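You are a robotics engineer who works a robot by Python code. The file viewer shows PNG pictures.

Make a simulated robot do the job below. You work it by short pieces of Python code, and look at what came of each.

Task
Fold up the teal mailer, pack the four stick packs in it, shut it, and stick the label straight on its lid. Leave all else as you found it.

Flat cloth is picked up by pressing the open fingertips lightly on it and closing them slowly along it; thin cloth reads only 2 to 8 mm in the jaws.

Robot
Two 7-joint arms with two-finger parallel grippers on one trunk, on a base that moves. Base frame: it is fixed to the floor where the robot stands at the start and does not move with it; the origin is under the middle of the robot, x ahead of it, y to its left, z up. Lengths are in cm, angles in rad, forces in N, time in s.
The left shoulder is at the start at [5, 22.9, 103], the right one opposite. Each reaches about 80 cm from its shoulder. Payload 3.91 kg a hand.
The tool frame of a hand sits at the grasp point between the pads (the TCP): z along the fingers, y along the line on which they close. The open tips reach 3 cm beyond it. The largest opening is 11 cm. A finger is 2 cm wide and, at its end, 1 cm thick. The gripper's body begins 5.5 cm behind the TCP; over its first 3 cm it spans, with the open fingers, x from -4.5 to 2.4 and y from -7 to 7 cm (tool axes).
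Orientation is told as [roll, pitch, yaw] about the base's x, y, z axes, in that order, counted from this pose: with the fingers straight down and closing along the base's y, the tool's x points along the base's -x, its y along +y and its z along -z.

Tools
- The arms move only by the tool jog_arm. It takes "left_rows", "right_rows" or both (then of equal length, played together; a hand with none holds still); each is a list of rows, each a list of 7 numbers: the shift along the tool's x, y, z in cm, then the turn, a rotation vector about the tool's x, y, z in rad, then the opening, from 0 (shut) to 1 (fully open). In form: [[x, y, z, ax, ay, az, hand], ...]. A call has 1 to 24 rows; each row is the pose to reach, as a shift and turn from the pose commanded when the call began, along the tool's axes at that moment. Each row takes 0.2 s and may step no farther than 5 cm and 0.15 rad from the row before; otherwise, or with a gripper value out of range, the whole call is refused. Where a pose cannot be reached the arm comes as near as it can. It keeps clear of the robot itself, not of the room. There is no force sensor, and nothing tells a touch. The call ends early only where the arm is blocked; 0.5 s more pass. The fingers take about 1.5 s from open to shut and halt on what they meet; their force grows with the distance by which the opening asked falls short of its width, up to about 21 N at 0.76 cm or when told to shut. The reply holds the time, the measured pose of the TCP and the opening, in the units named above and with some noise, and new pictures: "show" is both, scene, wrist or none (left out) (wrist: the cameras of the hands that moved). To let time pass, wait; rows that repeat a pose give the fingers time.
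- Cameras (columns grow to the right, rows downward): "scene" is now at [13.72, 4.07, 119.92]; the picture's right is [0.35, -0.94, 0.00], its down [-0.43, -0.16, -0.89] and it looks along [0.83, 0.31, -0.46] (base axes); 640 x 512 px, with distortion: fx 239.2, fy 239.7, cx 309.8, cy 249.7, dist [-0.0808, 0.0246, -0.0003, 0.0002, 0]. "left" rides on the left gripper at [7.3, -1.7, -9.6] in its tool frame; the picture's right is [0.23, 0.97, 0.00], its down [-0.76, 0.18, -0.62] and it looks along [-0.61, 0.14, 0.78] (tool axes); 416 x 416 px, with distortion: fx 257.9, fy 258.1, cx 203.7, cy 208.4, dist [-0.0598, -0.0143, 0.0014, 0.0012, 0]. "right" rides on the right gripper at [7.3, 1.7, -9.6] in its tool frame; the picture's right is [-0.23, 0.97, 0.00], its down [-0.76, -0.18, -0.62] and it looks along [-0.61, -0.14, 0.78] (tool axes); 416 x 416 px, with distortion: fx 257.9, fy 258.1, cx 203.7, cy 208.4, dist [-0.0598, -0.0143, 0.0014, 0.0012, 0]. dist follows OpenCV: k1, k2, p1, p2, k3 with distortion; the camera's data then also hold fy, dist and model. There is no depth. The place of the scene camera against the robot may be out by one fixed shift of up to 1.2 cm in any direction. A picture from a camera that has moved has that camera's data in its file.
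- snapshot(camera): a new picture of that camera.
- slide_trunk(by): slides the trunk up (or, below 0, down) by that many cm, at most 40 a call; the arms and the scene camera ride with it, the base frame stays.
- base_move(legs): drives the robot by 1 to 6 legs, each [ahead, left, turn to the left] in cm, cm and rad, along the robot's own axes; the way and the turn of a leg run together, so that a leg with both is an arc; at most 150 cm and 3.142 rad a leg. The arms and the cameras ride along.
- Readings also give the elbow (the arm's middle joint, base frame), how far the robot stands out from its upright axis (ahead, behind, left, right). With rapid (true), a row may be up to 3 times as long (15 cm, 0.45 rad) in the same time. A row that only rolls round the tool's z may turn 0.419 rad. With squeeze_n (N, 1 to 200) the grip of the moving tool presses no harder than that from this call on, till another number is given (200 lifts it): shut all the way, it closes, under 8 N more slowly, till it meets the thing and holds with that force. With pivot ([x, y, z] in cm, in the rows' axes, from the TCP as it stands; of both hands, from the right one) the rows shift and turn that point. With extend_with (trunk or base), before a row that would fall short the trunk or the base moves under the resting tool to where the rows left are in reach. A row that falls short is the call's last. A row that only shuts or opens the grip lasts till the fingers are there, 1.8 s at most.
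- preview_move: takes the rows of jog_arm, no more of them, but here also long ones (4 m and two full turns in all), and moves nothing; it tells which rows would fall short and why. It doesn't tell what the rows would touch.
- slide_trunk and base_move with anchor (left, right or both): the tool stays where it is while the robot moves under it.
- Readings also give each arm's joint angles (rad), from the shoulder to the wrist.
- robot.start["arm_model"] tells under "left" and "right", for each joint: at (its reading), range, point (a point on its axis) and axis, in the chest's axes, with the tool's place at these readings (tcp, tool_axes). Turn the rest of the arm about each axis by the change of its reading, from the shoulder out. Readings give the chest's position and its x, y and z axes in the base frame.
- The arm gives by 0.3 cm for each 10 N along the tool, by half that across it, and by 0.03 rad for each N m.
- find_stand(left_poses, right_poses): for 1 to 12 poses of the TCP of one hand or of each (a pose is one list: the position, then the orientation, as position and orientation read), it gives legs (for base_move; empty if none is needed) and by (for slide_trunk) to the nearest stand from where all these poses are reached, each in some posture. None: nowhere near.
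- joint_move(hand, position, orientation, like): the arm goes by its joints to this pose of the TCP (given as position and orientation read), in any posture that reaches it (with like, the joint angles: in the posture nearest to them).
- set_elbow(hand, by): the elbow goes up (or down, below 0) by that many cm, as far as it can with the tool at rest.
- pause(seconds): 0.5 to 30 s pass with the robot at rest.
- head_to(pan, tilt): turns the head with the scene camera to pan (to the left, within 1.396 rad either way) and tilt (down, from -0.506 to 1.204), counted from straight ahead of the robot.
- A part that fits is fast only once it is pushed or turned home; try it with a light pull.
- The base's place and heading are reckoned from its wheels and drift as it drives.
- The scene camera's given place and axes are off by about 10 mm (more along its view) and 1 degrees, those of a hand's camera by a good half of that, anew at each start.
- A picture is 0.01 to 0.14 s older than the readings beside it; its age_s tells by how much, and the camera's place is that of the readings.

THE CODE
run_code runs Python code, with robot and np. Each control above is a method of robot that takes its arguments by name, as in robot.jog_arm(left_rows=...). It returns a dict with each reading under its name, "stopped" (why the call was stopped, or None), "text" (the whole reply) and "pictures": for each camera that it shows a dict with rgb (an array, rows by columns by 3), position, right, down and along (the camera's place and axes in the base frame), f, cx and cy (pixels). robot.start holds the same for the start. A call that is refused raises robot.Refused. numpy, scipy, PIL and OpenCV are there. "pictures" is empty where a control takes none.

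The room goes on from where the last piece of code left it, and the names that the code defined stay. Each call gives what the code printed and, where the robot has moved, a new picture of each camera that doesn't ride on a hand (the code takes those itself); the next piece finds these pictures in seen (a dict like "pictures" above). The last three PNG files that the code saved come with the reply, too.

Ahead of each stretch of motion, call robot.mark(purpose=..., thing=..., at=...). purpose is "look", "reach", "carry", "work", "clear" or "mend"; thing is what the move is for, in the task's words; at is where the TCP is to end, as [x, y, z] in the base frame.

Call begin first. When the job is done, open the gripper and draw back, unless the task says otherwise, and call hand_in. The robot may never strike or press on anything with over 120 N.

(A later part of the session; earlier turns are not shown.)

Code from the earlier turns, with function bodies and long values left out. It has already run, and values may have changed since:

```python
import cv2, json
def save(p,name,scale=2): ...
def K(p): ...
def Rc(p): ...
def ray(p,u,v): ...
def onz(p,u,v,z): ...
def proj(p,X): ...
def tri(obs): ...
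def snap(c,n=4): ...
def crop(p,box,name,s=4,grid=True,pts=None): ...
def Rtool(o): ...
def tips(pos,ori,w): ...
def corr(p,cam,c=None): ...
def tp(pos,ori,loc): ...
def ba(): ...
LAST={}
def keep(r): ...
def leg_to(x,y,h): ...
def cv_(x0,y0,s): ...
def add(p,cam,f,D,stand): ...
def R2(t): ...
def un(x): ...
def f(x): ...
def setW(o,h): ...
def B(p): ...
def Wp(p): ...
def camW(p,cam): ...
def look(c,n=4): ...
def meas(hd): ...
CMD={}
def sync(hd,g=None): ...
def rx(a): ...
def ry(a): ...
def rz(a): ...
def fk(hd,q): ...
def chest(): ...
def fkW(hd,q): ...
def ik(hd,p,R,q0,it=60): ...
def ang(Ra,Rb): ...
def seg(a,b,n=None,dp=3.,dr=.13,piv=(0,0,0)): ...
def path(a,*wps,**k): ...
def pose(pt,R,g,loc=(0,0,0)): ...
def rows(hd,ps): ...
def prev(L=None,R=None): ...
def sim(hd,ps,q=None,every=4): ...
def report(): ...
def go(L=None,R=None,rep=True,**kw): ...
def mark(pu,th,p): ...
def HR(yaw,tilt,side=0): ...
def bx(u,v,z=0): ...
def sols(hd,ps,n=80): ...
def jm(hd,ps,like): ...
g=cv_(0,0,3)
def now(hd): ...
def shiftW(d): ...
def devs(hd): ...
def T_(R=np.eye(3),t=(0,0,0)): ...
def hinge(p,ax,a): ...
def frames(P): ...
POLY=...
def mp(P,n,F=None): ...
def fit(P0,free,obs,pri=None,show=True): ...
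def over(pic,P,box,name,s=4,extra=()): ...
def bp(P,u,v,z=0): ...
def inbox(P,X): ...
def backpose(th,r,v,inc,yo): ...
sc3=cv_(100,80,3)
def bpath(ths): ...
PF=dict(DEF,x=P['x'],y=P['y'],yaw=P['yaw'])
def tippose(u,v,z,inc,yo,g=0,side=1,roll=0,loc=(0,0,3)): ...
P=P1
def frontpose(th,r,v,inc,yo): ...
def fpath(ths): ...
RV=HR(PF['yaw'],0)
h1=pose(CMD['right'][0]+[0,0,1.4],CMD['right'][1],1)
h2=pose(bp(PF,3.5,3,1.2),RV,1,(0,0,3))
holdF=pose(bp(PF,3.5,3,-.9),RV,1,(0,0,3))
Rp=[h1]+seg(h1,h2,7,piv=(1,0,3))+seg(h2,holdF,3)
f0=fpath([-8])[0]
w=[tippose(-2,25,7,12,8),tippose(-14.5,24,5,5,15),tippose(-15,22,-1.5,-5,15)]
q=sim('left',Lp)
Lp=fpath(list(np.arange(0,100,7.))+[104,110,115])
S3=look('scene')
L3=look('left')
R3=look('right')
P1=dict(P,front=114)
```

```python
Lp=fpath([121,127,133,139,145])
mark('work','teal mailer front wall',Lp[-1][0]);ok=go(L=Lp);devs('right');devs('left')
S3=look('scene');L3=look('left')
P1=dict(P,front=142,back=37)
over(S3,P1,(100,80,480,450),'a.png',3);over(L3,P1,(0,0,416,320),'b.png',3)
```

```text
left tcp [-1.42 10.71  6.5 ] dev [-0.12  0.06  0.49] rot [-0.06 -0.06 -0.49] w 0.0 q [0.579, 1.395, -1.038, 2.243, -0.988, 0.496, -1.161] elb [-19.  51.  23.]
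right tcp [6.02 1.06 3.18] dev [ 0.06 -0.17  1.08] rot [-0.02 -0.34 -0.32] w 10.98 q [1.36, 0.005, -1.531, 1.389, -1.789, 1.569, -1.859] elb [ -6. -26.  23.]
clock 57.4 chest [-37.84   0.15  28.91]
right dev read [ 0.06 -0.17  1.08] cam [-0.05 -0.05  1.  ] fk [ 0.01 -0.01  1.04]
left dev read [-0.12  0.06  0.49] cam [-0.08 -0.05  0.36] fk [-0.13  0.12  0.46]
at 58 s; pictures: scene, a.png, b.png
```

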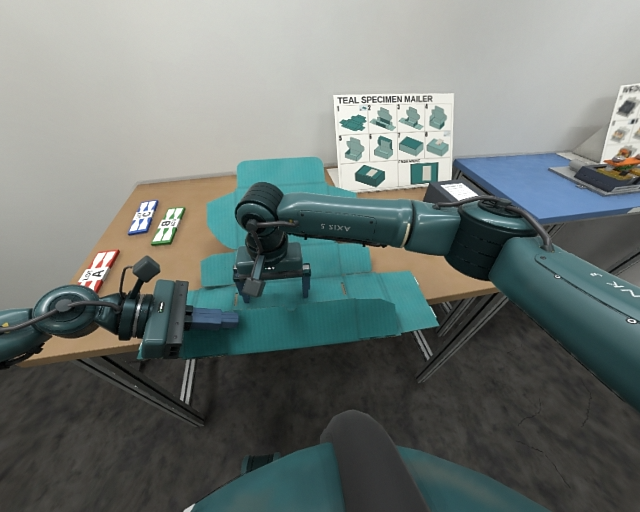

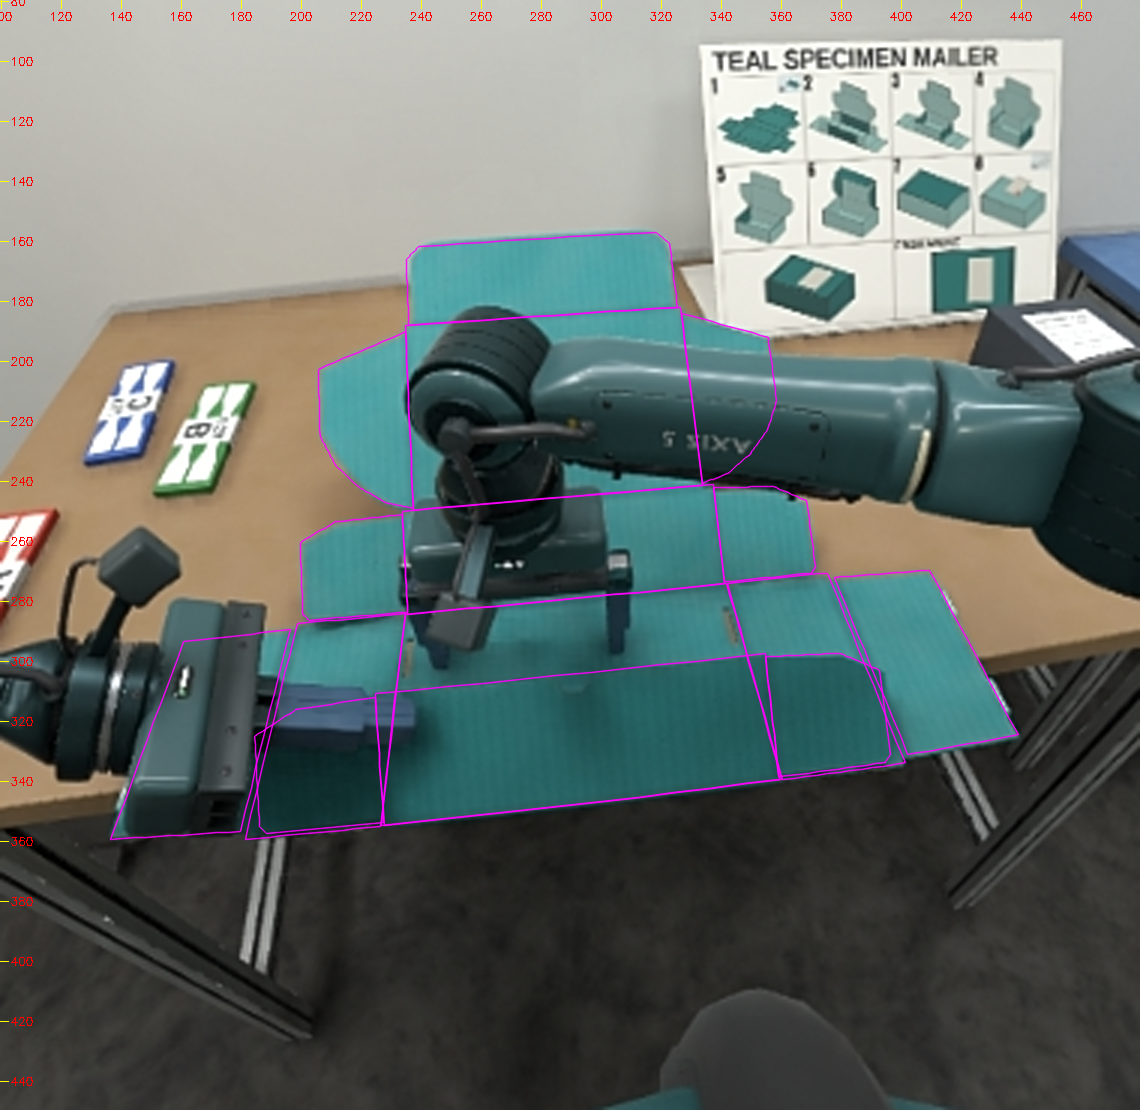

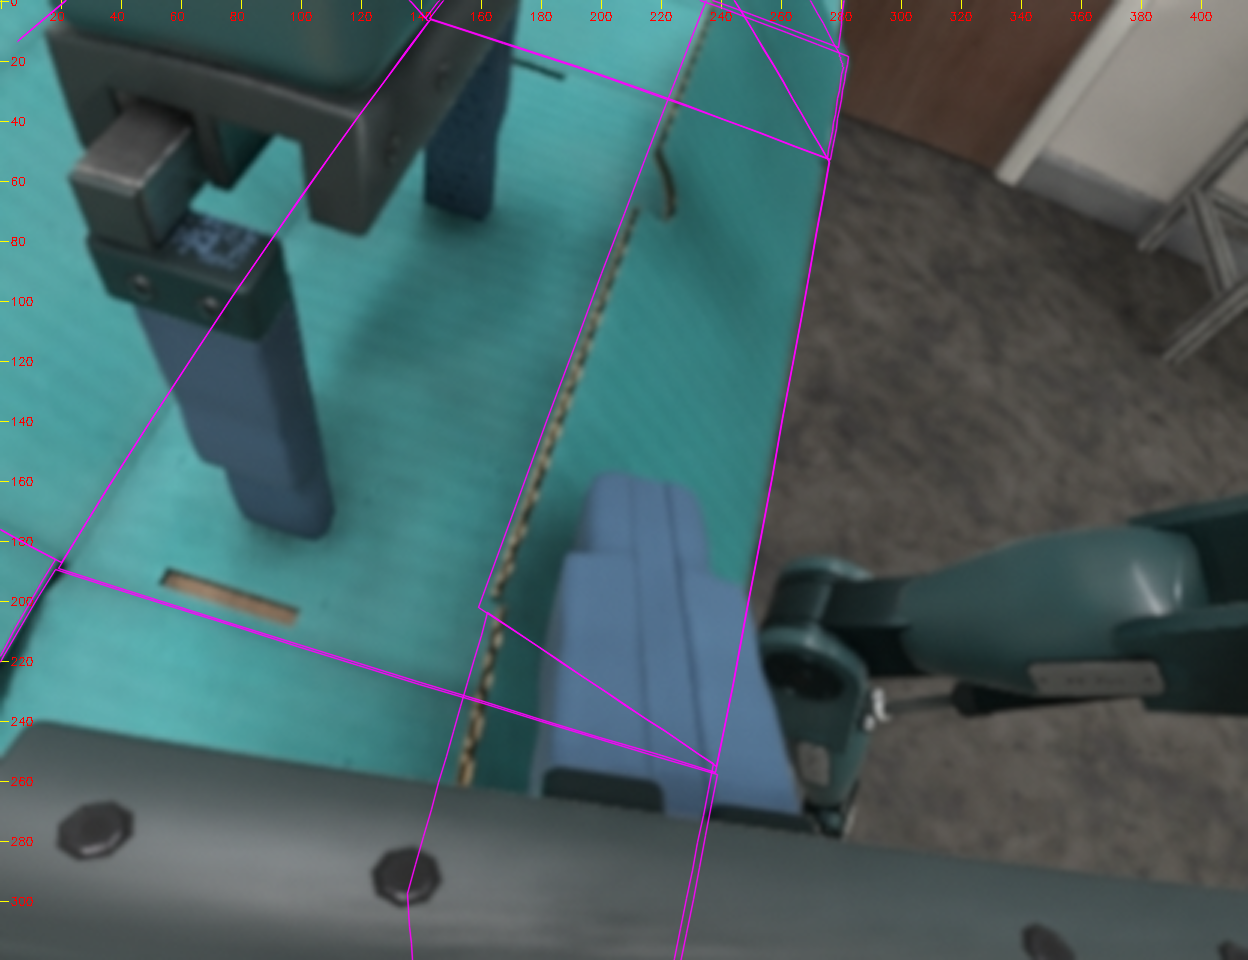

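```python
Lp=fpath([152,159,165,171,176])
mark('work','teal mailer front wall',Lp[-1][0]);ok=go(L=Lp);devs('right');devs('left')
S3=look('scene');L3=look('left')
P1=dict(P,front=168,back=37)
over(S3,P1,(100,80,480,450),'a.png',3);over(L3,P1,(0,0,416,320),'b.png',3)
```

```text
left tcp [-0.43 10.6   5.38] dev [-0.38  0.03  2.3 ] rot [-1.22 -0.91 -0.58] w 0.0 q [0.583, 1.328, -1.03, 2.157, -0.988, 0.579, -1.216] elb [-18.  50.  22.]
right tcp [6.01 1.06 3.19] dev [ 0.05 -0.17  1.09] rot [ 0.01 -0.75 -0.27] w 10.98 q [1.358, 0.003, -1.532, 1.384, -1.794, 1.564, -1.862] elb [ -6. -26.  22.]
clock 58.9 chest [-38.07   0.14  29.05]
right dev read [ 0.05 -0.17  1.09] cam [-0.15 -0.07  1.16] fk [0.01 0.05 1.18]
left dev read [-0.38  0.03  2.3 ] cam [-0.29  0.03  2.12] fk [-0.34  0.12  2.21]
at 59 s; pictures: scene, a.png, b.png
```

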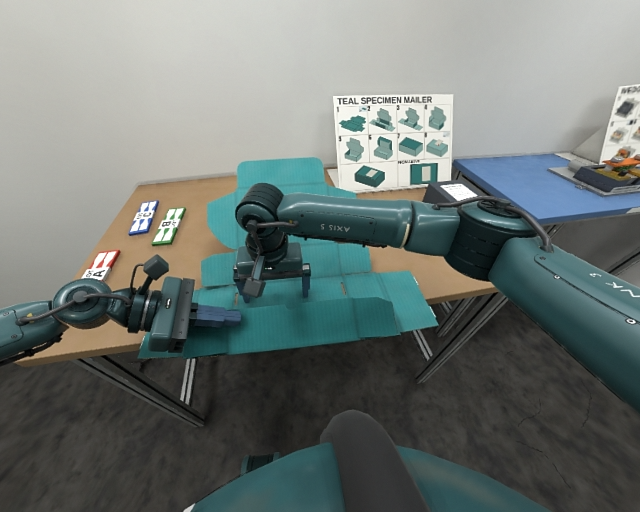

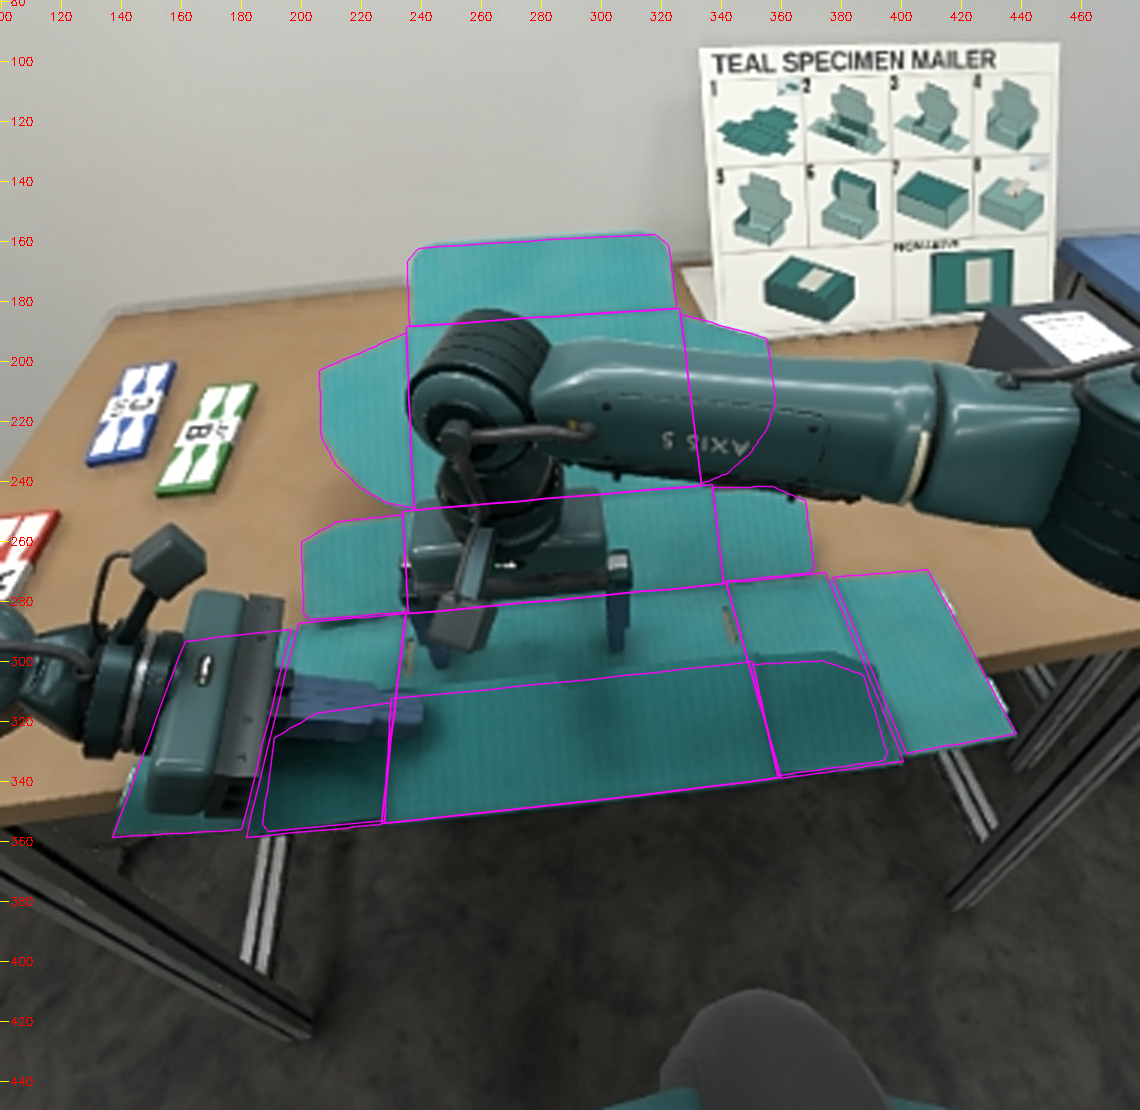

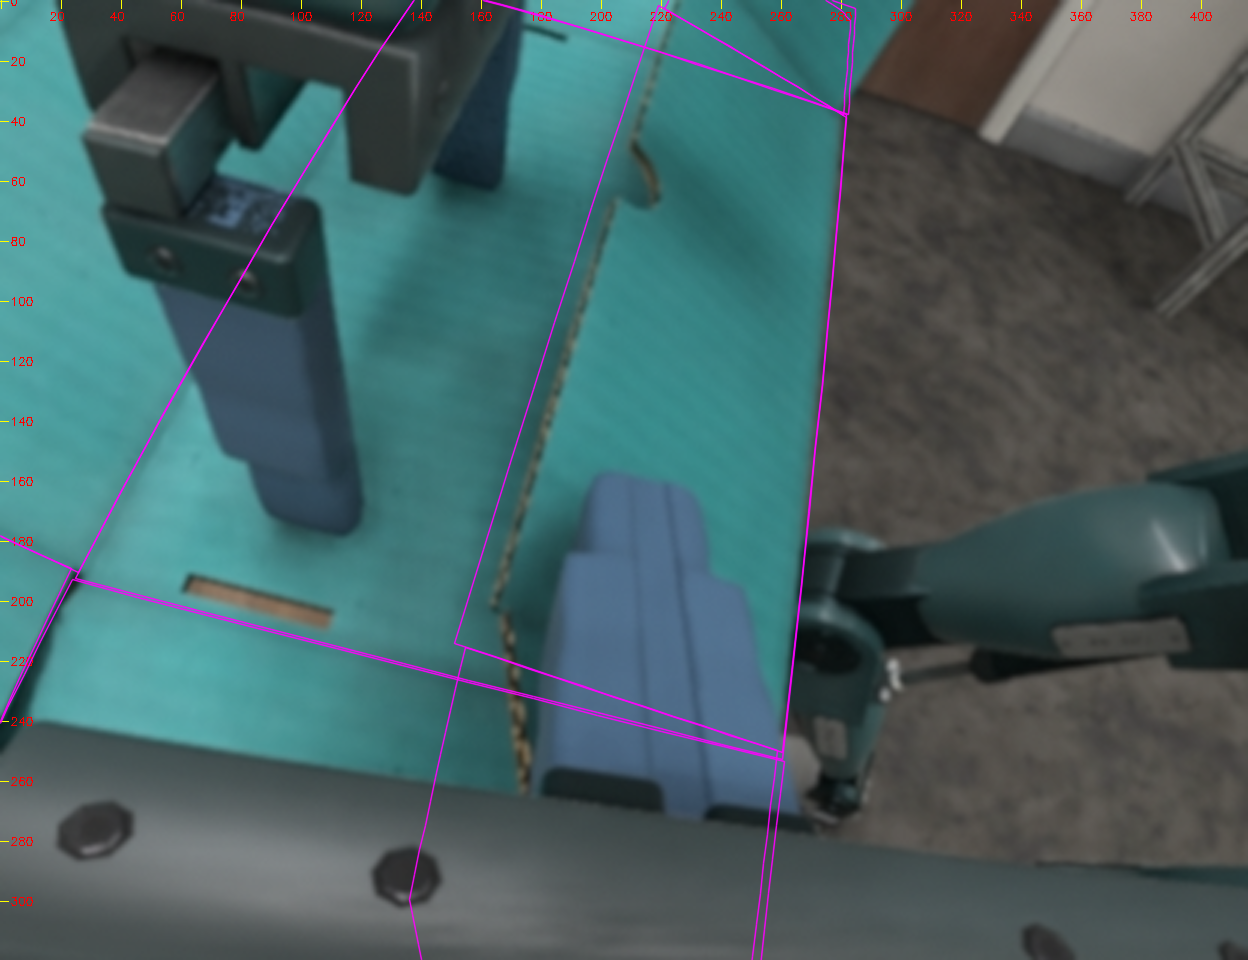

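```python
Lstop=L3;Sstop=S3
Lp=fpath([165,155,145,135,125,115,105,95,85,76,68,60,52])
mark('clear','teal mailer front wall',Lp[-1][0]);ok=go(L=Lp);devs('right');devs('left')
S3=look('scene');L3=look('left')
P1=dict(P,front=65,back=37)
over(S3,P1,(100,80,480,450),'a.png',3);over(L3,P1,(0,0,416,320),'b.png',3);over(Lstop,dict(P,front=150,feL=-8),(0,0,416,320),'c.png',3)
```

```text
left tcp [-10.92  12.46   4.51] dev [-0.25 -0.07  0.24] rot [ 0.22 -0.2  -0.24] w 0.0 q [-0.079, 1.466, -0.983, 2.248, 0.422, 0.679, -2.957] elb [-23.  52.  24.]
right tcp [6.03 1.05 3.18] dev [ 0.07 -0.17  1.08] rot [-0.07 -0.28 -0.33] w 10.98 q [1.36, 0.003, -1.531, 1.389, -1.789, 1.571, -1.857] elb [ -6. -26.  23.]
clock 62.3 chest [-37.82   0.1   29.06]
right dev read [ 0.07 -0.17  1.08] cam [-0.01 -0.04  1.12] fk [-0.04  0.01  1.18]
left dev read [-0.25 -0.07  0.24] cam [-0.24 -0.12  0.23] fk [-0.23 -0.06  0.38]
at 62 s; pictures: scene, a.png, b.png, c.png
```

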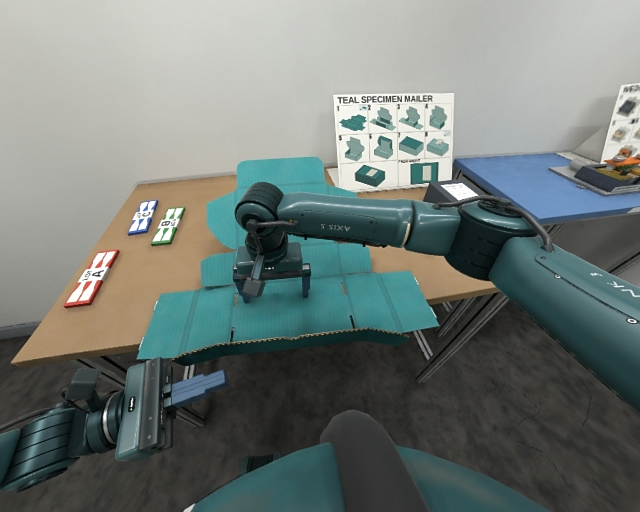

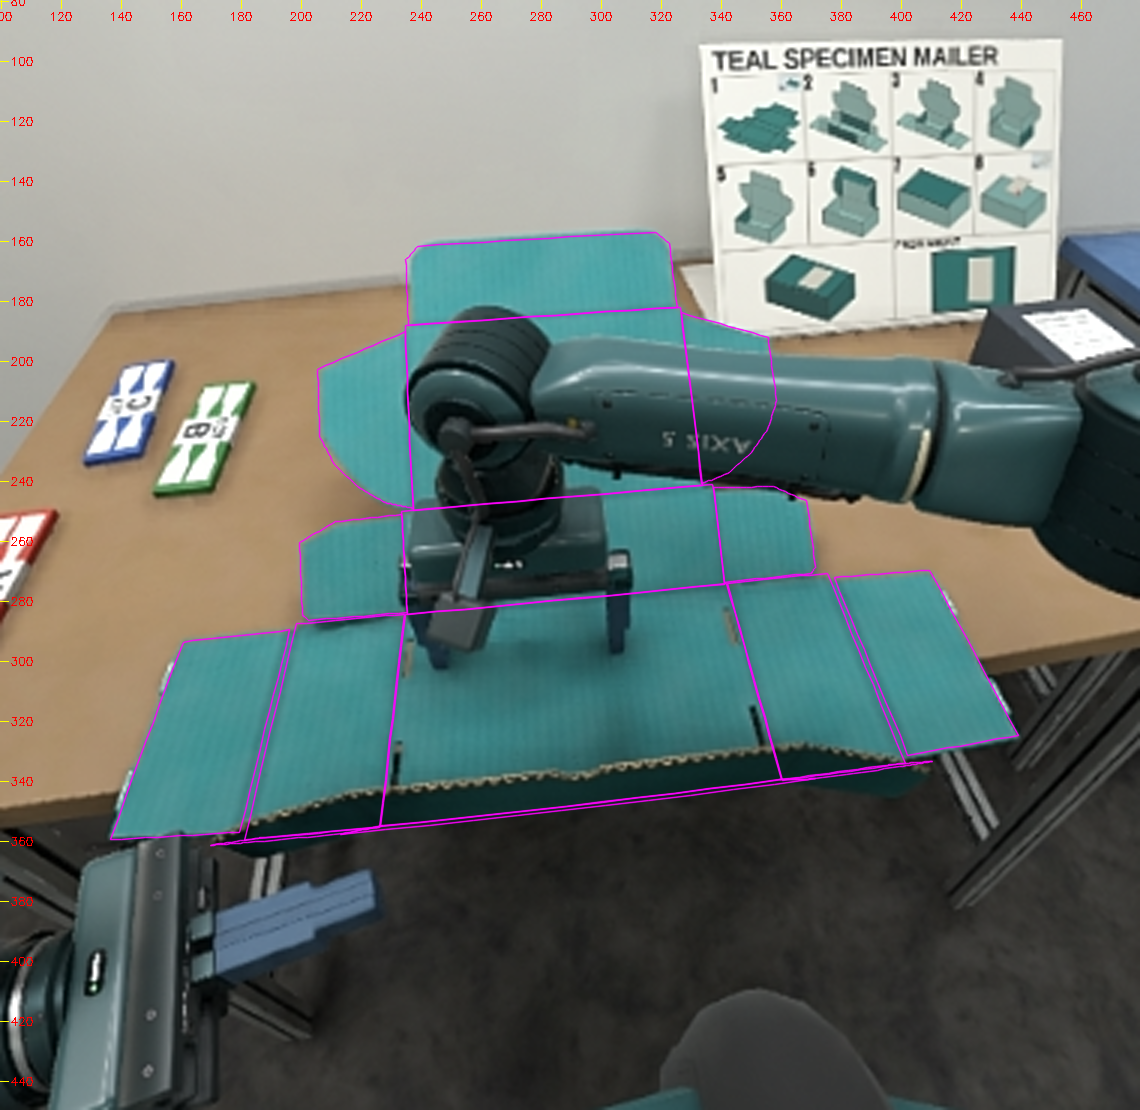

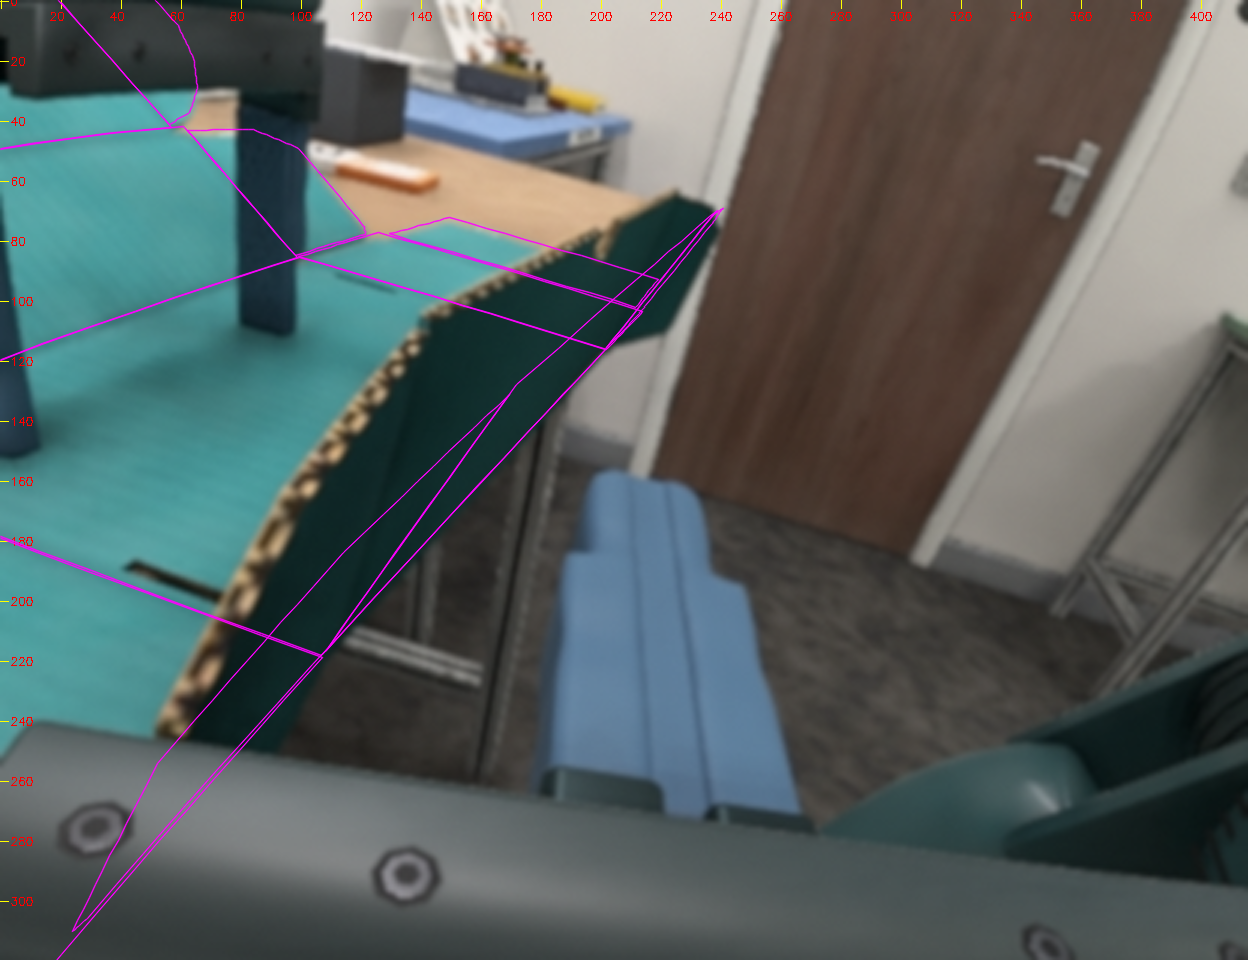

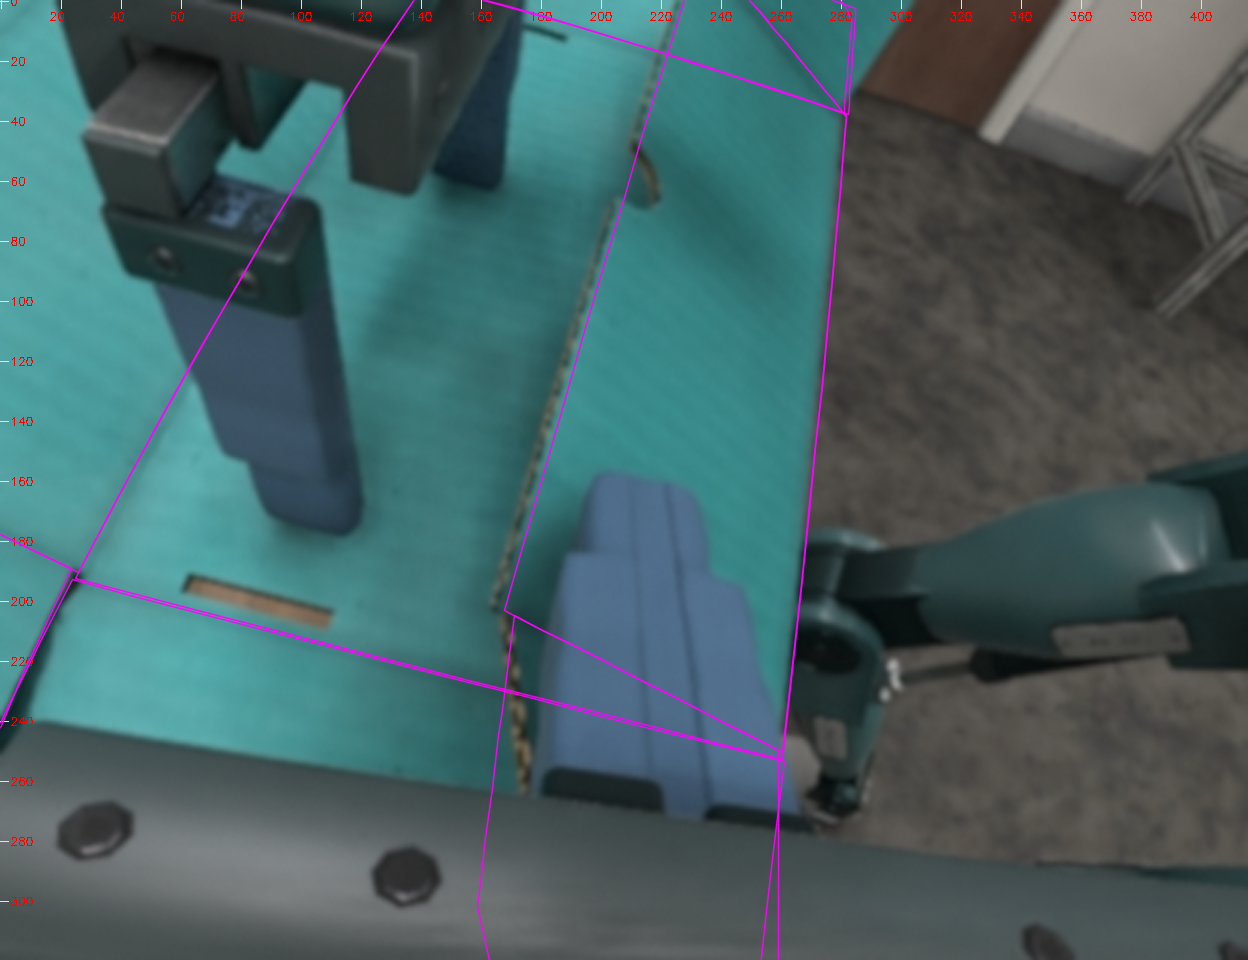

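```python
P=fit(dict(P,front=82,feL=-18,feR=-18,back=37),['front','feL','feR'],[(S3,sc3,dict(fwL=(384,790),fwR=(789,745),eAR=(927,768))),(L3,g,dict(fwL=(424,317),fwR=(677,192),eBL=(290,487),fe0R=(668,330)))])
from matplotlib.path import Path as MP
GRID={}
for k,pg in POLY.items():
    a_=np.array(pg);lo_,hi_=a_.min(0),a_.max(0)
    G=np.array(np.meshgrid(np.arange(lo_[0],hi_[0],.5),np.arange(lo_[1],hi_[1],.5))).reshape(2,-1).T
    G=G[MP(a_).contains_points(G)]
    E=np.concatenate([np.linspace(a_[i],a_[(i+1)%len(a_)],int(np.linalg.norm(a_[i]-a_[(i+1)%len(a_)])/.25)+2) for i in range(len(a_))])
    G=np.r_[G,E];GRID[k]=np.c_[G,np.full(len(G),-.1),np.ones(len(G))]
def parts(hd,g_):
    w=g_*11/2;cy=-1.7 if hd=='left' else 1.7
    D={'body':([-2.5,-6.1,-12],[2.5,6.1,-5.5]),'motor':([-4.5,-2.2,-9],[-2,2.2,-5.5]),'cam':([6,cy-2.1,-13],[10.3,cy+2.1,-8.4]),'wrist':([-4,-4,-19],[4,4,-12]),'wj':([-5,-5,-24],[5,5,-14])}
    for s,n in((1,'+'),(-1,'-')):
        for nm,z0,z1,t in(('tip',.2,3,1),('fing',-5.5,.2,1.55)):
            ys=sorted([s*w,s*(w+t)]);D[nm+n]=([-1,ys[0],z0],[1,ys[1],z1])
    return {k:(np.array(a,float),np.array(b,float)) for k,(a,b) in D.items()}
def sdb(X,lo,hi):
    d=np.maximum(lo-X,X-hi);return np.linalg.norm(np.maximum(d,0),axis=1)+np.minimum(d.max(1),0)
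def boxpts(lo,hi,n=5): return np.array(np.meshgrid(*[np.linspace(lo[i],hi[i],n) for i in range(3)])).reshape(3,-1).T
def clear(hd,ps,P,thr=.5,other=None,skip=()):
    p,R,g_=ps;F=frames(P);out=[];pr=parts(hd,g_)
    for k,G in GRID.items():
        if k in skip: continue
        X=((G@F[k].T)[:,:3]-p)@R
        for n,(lo,hi) in pr.items():
            d=sdb(X,lo,hi).min()-.1
            if d<thr: out.append('%s/%s %.1f'%(n,k,d))
    for n,(lo,hi) in pr.items():
        X=p+boxpts(lo,hi)@R.T;d=sdb(X,np.array([0,-65,-8.]),np.array([64,49,0.])).min()
        if d<thr: out.append('%s/TABLE %.1f'%(n,d))
        if other is not None:
            Y=(X-other[0])@other[1]
            for n2,(l2,h2) in parts('left' if hd=='right' else 'right',other[2]).items():
                d=sdb(Y,l2,h2).min()
                if d<1.5: out.append('%s/other.%s %.1f'%(n,n2,d))
    return out
def forkpose(th,r,v,gam,beta,delta,w,side=1,locx=-1):
    # hand at the back wall: gam in-plane tilt, beta out-of-plane tilt (hand lifted to the outer side), delta roll back
    t=np.radians(th);er=np.array([np.cos(t),0,np.sin(t)]);ni=np.array([-np.sin(t),0,np.cos(t)]);ev=np.array([0,1.,0])
    G,Bt=np.radians([gam,beta]);z=-(np.cos(Bt)*(np.cos(G)*ev+np.sin(G)*er)-np.sin(Bt)*ni)
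    y=ni-z*(ni@z);y/=np.linalg.norm(y);R=np.c_[np.cross(y,z),y,z]@rz(delta)
    R=rz(PF['yaw'])@R
    return pose(bp(PF,*(np.array([7.8,v,.15])+r*er-.15*ni)),R,w/11,(locx,-w/2,3))
def rearpush(th,r,v,inc,yo,w):
    t=np.radians(th);R=HR(90+PF['yaw']+yo,-(90-inc))
    return pose(bp(PF,7.8+r*np.cos(t)+.15*np.sin(t),v,.15+r*np.sin(t)-.15*np.cos(t)),R,w/11,(1,-w/2,3))
ent=[rearpush(30,6.1,v,24,-3,8) for v in(21,17,14,11.1)]
for e in ent: print('ent',clear('left',e,P,other=CMD['right']))
ths=[38,46,54,62,70,76]
ris=[rearpush(th,np.interp(th,[30,76],[6.1,7.0]),11.0,np.interp(th,[30,60],[24,17]),np.interp(th,[30,76],[-3,-4]),np.interp(th,[38,76],[8,3])) for th in ths]
for th,e in zip(ths,ris): print(th,clear('left',e,dict(P,back=th),other=CMD['right']))
def fk_(th): return forkpose(th,5.3,np.interp(th,[0,200],[11.0,11.0]),18,np.interp(th,[122,148],[0,15]),np.interp(th,[122,148],[0,-33]),np.interp(th,[122,148],[.2,2.6]))
for th in[80,90,100,110,120,126,132,140,148]: e=fk_(th);print(th,e[1][:,1].round(2),clear('left',e,dict(P,back=th,beL=0)))
```

```text
{'front': '78.75±0.80', 'feL': '-11.03±1.39', 'feR': '-14.12±1.30'}
res [-13.9   1.6   6.3  -0.8   1.9   0.   -1.3  -0.    0.5  -1.4  -0.4   2.3   0.1  -0.6]
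Traceback (most recent call last):
  File "code42", line 3, in <module>
    from matplotlib.path import Path as MP
ModuleNotFoundError: No module named 'matplotlib'
at 62 s; pictures: none, as the robot has not moved
```

```python
P.update(feL=-14,feR=-15)
GRID={}
for k,pg in POLY.items():
    a_=np.array(pg);lo_,hi_=a_.min(0),a_.max(0)
    G=np.array(np.meshgrid(np.arange(lo_[0],hi_[0],.5),np.arange(lo_[1],hi_[1],.5))).reshape(2,-1).T
    G=G[[cv2.pointPolygonTest(a_.astype(np.float32),(float(u),float(v)),False)>0 for u,v in G]]
    E=np.concatenate([np.linspace(a_[i],a_[(i+1)%len(a_)],int(np.linalg.norm(a_[i]-a_[(i+1)%len(a_)])/.25)+2) for i in range(len(a_))])
    G=np.r_[G,E];GRID[k]=np.c_[G,np.full(len(G),-.1),np.ones(len(G))]
def parts(hd,g_):
    w=g_*11/2;cy=-1.7 if hd=='left' else 1.7
    D={'body':([-2.5,-6.1,-12],[2.5,6.1,-5.5]),'motor':([-4.5,-2.2,-9],[-2,2.2,-5.5]),'cam':([6,cy-2.1,-13],[10.3,cy+2.1,-8.4]),'wrist':([-4,-4,-19],[4,4,-12]),'wj':([-5,-5,-24],[5,5,-14])}
    for s,n in((1,'+'),(-1,'-')):
        for nm,z0,z1,t in(('tip',.2,3,1),('fing',-5.5,.2,1.55)):
            ys=sorted([s*w,s*(w+t)]);D[nm+n]=([-1,ys[0],z0],[1,ys[1],z1])
    return {k:(np.array(a,float),np.array(b,float)) for k,(a,b) in D.items()}
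def sdb(X,lo,hi):
    d=np.maximum(lo-X,X-hi);return np.linalg.norm(np.maximum(d,0),axis=1)+np.minimum(d.max(1),0)
def boxpts(lo,hi,n=5): return np.array(np.meshgrid(*[np.linspace(lo[i],hi[i],n) for i in range(3)])).reshape(3,-1).T
def clear(hd,ps,P,thr=.5,other=None,skip=()):
    p,R,g_=ps;F=frames(P);out=[];pr=parts(hd,g_)
    for k,G in GRID.items():
        if k in skip: continue
        X=((G@F[k].T)[:,:3]-p)@R
        for n,(lo,hi) in pr.items():
            d=sdb(X,lo,hi).min()-.1
            if d<thr: out.append('%s/%s %.1f'%(n,k,d))
    for n,(lo,hi) in pr.items():
        X=p+boxpts(lo,hi)@R.T;d=sdb(X,np.array([0,-65,-8.]),np.array([64,49,0.])).min()
        if d<thr: out.append('%s/TABLE %.1f'%(n,d))
        if other is not None:
            Y=(X-other[0])@other[1]
            for n2,(l2,h2) in parts('left' if hd=='right' else 'right',other[2]).items():
                d=sdb(Y,l2,h2).min()
                if d<1.5: out.append('%s/other.%s %.1f'%(n,n2,d))
    return ', '.join(out)
def forkpose(th,r,v,gam,beta,delta,w,side=1,locx=-1):
    t=np.radians(th);er=np.array([np.cos(t),0,np.sin(t)]);ni=np.array([-np.sin(t),0,np.cos(t)]);ev=np.array([0,1.,0])
    G,Bt=np.radians([gam,beta]);z=-(np.cos(Bt)*(np.cos(G)*ev+np.sin(G)*er)-np.sin(Bt)*ni)
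    y=ni-z*(ni@z);y/=np.linalg.norm(y);R=np.c_[np.cross(y,z),y,z]@rz(delta)
    R=rz(PF['yaw'])@R
    return pose(bp(PF,*(np.array([7.8,v,.15])+r*er-.15*ni)),R,w/11,(locx,-w/2,3))
def rearpush(th,r,v,inc,yo,w):
    t=np.radians(th);R=HR(90+PF['yaw']+yo,-(90-inc))
    return pose(bp(PF,7.8+r*np.cos(t)+.15*np.sin(t),v,.15+r*np.sin(t)-.15*np.cos(t)),R,w/11,(1,-w/2,3))
ent=[rearpush(30,6.1,v,24,-3,8) for v in(21,17,14,11.1)]
for e in ent: print('ent',clear('left',e,P,other=CMD['right']))
ths=[38,46,54,62,70,76]
ris=[rearpush(th,np.interp(th,[30,76],[6.1,7.0]),11.0,np.interp(th,[30,60],[24,17]),np.interp(th,[30,76],[-3,-4]),np.interp(th,[38,76],[8,3])) for th in ths]
for th,e in zip(ths,ris): print(th,clear('left',e,dict(P,back=th),other=CMD['right']))
def fk_(th): return forkpose(th,5.3,11.0,18,np.interp(th,[122,148],[0,15]),np.interp(th,[122,148],[0,-33]),np.interp(th,[122,148],[.2,2.6]))
for th in[80,90,100,110,120,126,132,140,148]: e=fk_(th);print(th,e[1][:,1].round(2),clear('left',e,dict(P,back=th,beL=0)))
```

```text
ent 
ent 
ent 
ent tip-/back 0.5, tip-/beL 0.3, fing-/beL 0.2
38 tip-/back -0.2, tip-/beL -0.2, fing-/beL -0.3, fing-/dustL 0.4, tip+/other.fing+ 1.4
46 tip-/back -0.1, tip-/beL -0.1, fing-/beL -0.1, tip+/other.fing+ 1.4
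54 tip-/back -0.1, tip-/beL -0.1, fing-/beL 0.1, tip+/other.fing+ 1.4
62 tip-/back -0.1, tip-/beL -0.1, fing-/beL 0.2
70 tip-/back -0.0, tip-/beL -0.0, fing-/beL 0.4
76 tip-/back -0.0, tip-/beL -0.0
80 [-0.98  0.06  0.17] tip+/back 0.0, tip-/back -0.0, tip+/lid 0.2, tip-/lid 0.2, tip+/beL 0.0, fing+/beL 0.0, tip-/beL -0.0, fing-/beL -0.0, cam/dustL 0.5, tip+/dustL 0.3, fing+/dustL 0.3, tip-/dustL 0.3, fing-/dustL 0.3
90 [-1.    0.06  0.  ] tip+/back 0.1, tip-/back -0.1, tip+/lid 0.2, tip-/lid 0.2, tip+/beL 0.1, fing+/beL 0.1, tip-/beL -0.1, fing-/beL -0.1, cam/dustL 0.5, tip+/dustL 0.3, fing+/dustL 0.3, tip-/dustL 0.3, fing-/dustL 0.3
100 [-0.98  0.06 -0.17] tip+/back 0.1, tip-/back -0.1, tip+/lid 0.2, tip-/lid 0.2, tip+/beL 0.1, fing+/beL 0.1, tip-/beL -0.1, fing-/beL -0.1, cam/dustL 0.5, tip+/dustL 0.3, fing+/dustL 0.3, tip-/dustL 0.3, fing-/dustL 0.3
110 [-0.94  0.05 -0.34] tip+/back 0.1, tip-/back -0.1, tip+/lid 0.2, tip-/lid 0.2, tip+/beL 0.1, fing+/beL 0.1, tip-/beL -0.1, fing-/beL -0.1, cam/dustL 0.5, tip+/dustL 0.3, fing+/dustL 0.3, tip-/dustL 0.3, fing-/dustL 0.3
120 [-0.86  0.05 -0.5 ] tip+/back 0.1, tip-/back -0.1, tip+/lid 0.2, tip-/lid 0.2, tip+/beL 0.1, fing+/beL 0.1, tip-/beL -0.1, fing-/beL -0.1, cam/dustL 0.5, tip+/dustL 0.3, fing+/dustL 0.3, tip-/dustL 0.3, fing-/dustL 0.3
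126 [-0.86  0.06 -0.51] tip+/back 0.2, tip-/back -0.1, tip+/lid 0.3, tip-/lid 0.3, tip+/beL 0.2, fing+/beL 0.2, tip-/beL -0.0, fing-/beL 0.0, tip+/dustL 0.3, fing+/dustL 0.3, tip-/dustL 0.4, fing-/dustL 0.4
132 [-0.88  0.08 -0.47] tip+/back 0.4, tip-/back -0.0, tip+/lid 0.5, tip+/beL 0.5, fing+/beL 0.4, tip-/beL 0.0, fing-/beL 0.2, tip+/dustL 0.3, fing+/dustL 0.3
140 [-0.9   0.09 -0.42] tip-/back 0.0, tip-/beL 0.1, fing-/beL 0.4, tip+/dustL 0.4, fing+/dustL 0.2
148 [-0.92  0.09 -0.38] tip-/back 0.0, tip-/beL 0.1, body/dustL 0.1, tip+/dustL 0.3, fing+/dustL -0.2
at 62 s; pictures: none, as the robot has not moved
```

```python
def fk_(th): return forkpose(th,5.3,11.0,16,np.interp(th,[122,148],[0,14]),np.interp(th,[122,148],[0,-33]),np.interp(th,[122,148],[.2,2.6]))
w=[tippose(-13.5,20.5,5.5,8,12),tippose(-4,22,5.5,16,6,g=.3),rearpush(34,6.1,21.5,23,-3,8)]
Lp=path(CMD['left'],*w,dp=3.3)+seg(w[-1],ent[-1],5)+ris
for i,e in enumerate(Lp[:-6]):
    s_=clear('left',e,P,other=CMD['right'])
    if s_: print(i,s_)
prev(L=Lp)
mark('reach','teal mailer back wall',ent[-1][0]);ok=go(L=Lp[:-6],rep=False)
if ok: mark('work','teal mailer back wall',Lp[-1][0]);go(L=Lp[-6:]);devs('left')
S3=look('scene');L3=look('left')
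P1=dict(P,back=75)
over(S3,P1,(100,80,480,450),'a.png',3);over(L3,P1,(0,0,416,320),'b.png',3)
```

```text
17 tip-/back 0.5, tip-/beL 0.3, fing-/beL 0.2
every row is in reach
left tcp [11.47 12.08  7.05] dev [ 0.01 -0.11  0.22] rot [ 0.52 -0.02 -0.37] w 3.01 q [0.557, 0.88, -0.602, 1.529, -0.913, 1.241, -1.414] elb [-13.  43.  13.]
right tcp [6.03 1.05 3.18] dev [ 0.07 -0.17  1.08] rot [-0.07 -0.28 -0.33] w 10.98 q [1.356, 0.003, -1.532, 1.388, -1.791, 1.567, -1.859] elb [ -6. -26.  23.]
clock 67.8 chest [-37.81   0.09  29.1 ]
left dev read [ 0.01 -0.11  0.22] cam [-0.03 -0.02  0.16] fk [-0.02 -0.11  0.19]
at 68 s; pictures: scene, a.png, b.png
```

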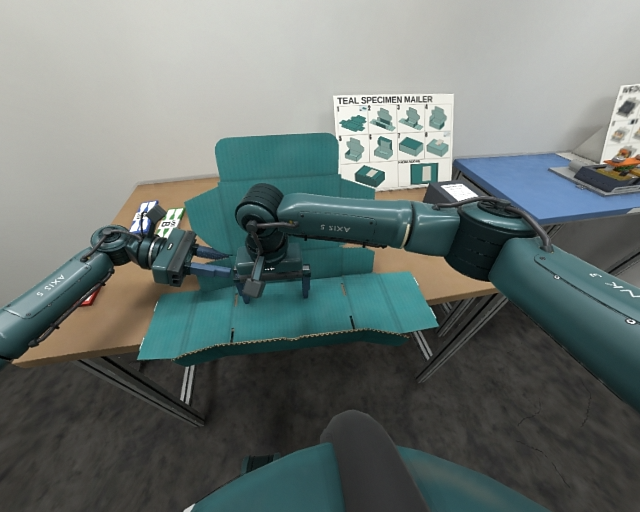

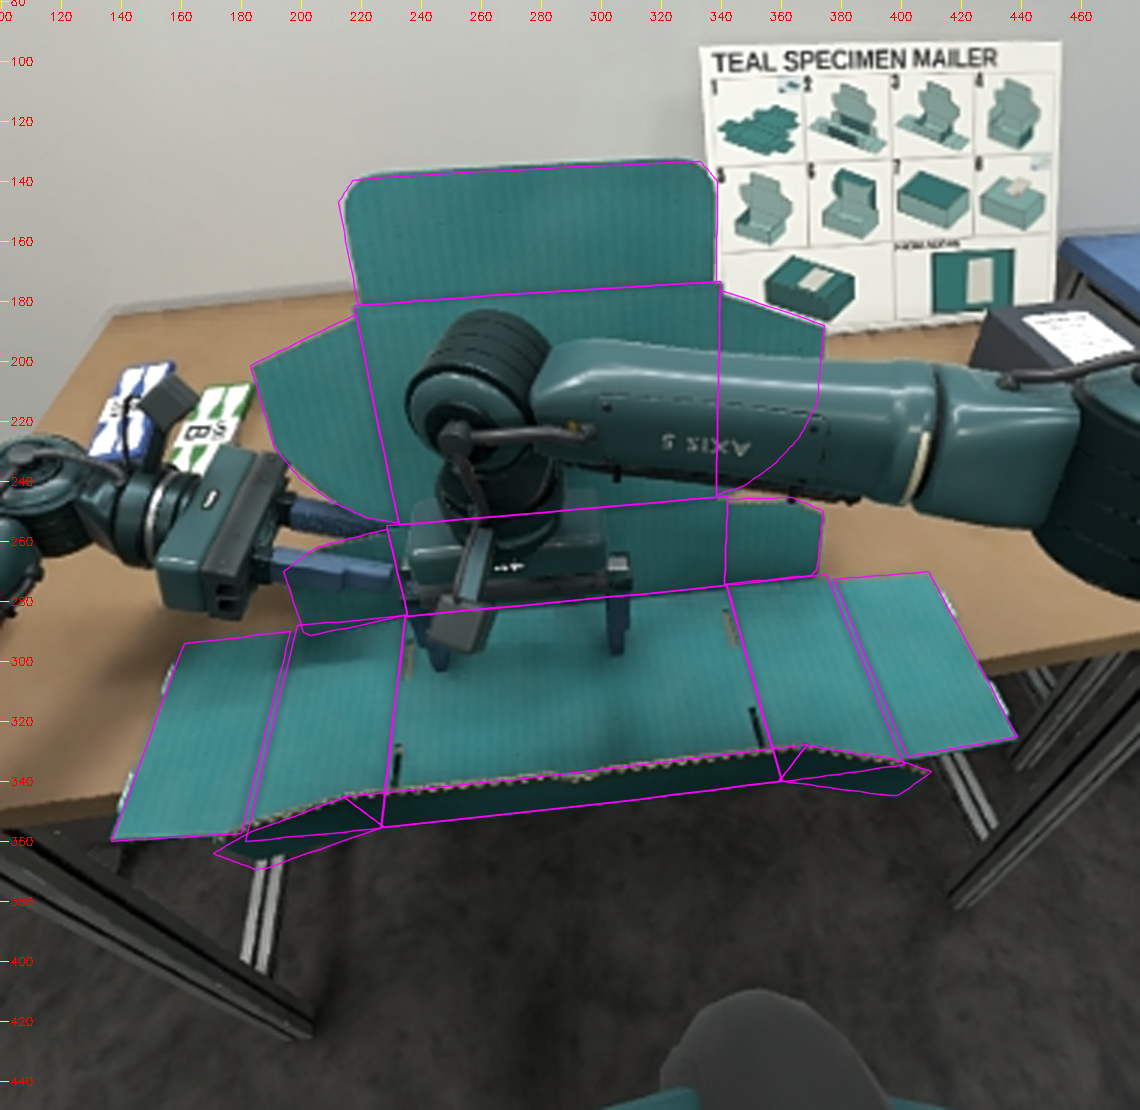

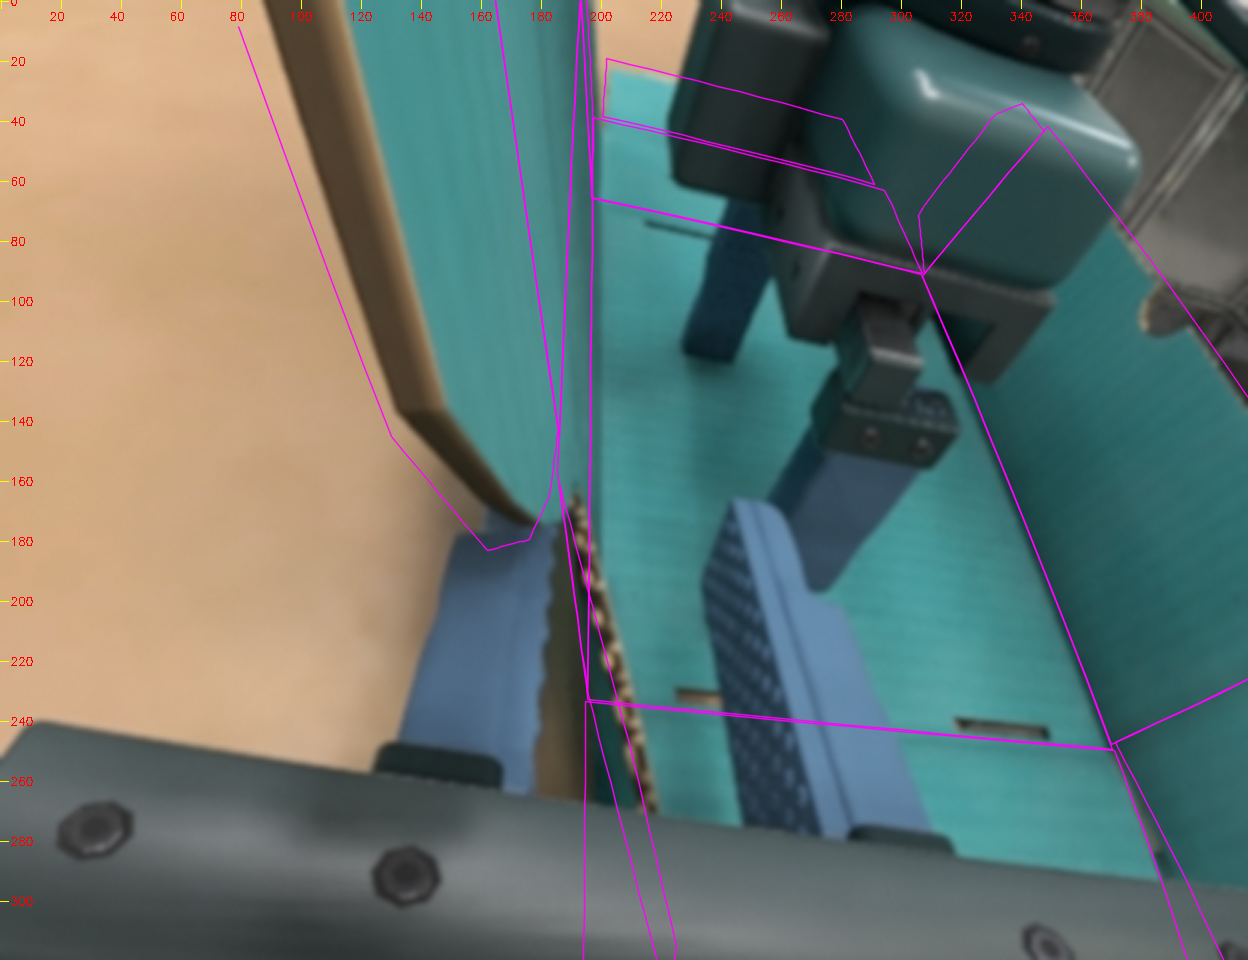

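```python
def pin(th): e=fk_(th);return (e[0],e[1],0.)
Lp=seg(CMD['left'],pin(78),4)+[pin(78)]
mark('reach','teal mailer back wall',Lp[-1][0]);go(L=Lp,rep=False);print(LAST['left_gripper_width'])
r1=pose(bp(PF,3,2.5,1.8),RV,1,(0,0,3));rout=pose(bp(PF,1,-28,3),RV,1,(0,0,3))
Rp=seg(CMD['right'],r1,2)+seg(r1,rout,9)
Lp=[pin(78)]*8+[pin(th) for th in np.arange(83,123,5.5)]
for i,e in enumerate(Rp): print(i,clear('right',e,dict(P,back=78+max(0,i-7)*5.5)))
prev(L=Lp,R=Rp)
mark('work','teal mailer back wall',Lp[-1][0]);go(L=Lp,R=Rp);devs('left')
S3=look('scene');L3=look('left')
P1=dict(P,back=121,beL=0)
over(S3,P1,(100,80,480,450),'a.png',3);over(L3,P1,(0,0,416,320),'b.png',3)
```

```text
0.29
0 tip+/base 0.3, tip-/base 0.3, tip+/TABLE 0.5, tip-/TABLE 0.5
1 
2 
3 
4 
5 
6 
7 
8 
9 
10 
every row is in reach
left tcp [ 7.14 11.7   6.44] dev [-0.07 -0.08  0.22] rot [ 0.32  0.17 -0.38] w 0.29 q [0.187, 0.972, -0.389, 1.852, -0.935, 0.908, -1.909] elb [-20.  46.  12.]
right tcp [  1.42 -29.56   6.32] dev [-0.27  0.02  0.32] rot [-0.32  0.36 -0.27] w 10.98 q [1.37, 0.927, -1.433, 1.906, -1.691, 1.595, -2.271] elb [-21. -50.  25.]
clock 72.5 chest [-37.69   0.12  28.73]
left dev read [-0.07 -0.08  0.22] cam [-0.02 -0.21  0.12] fk [-0.07 -0.03  0.06]
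at 73 s; pictures: scene, a.png, b.png
```

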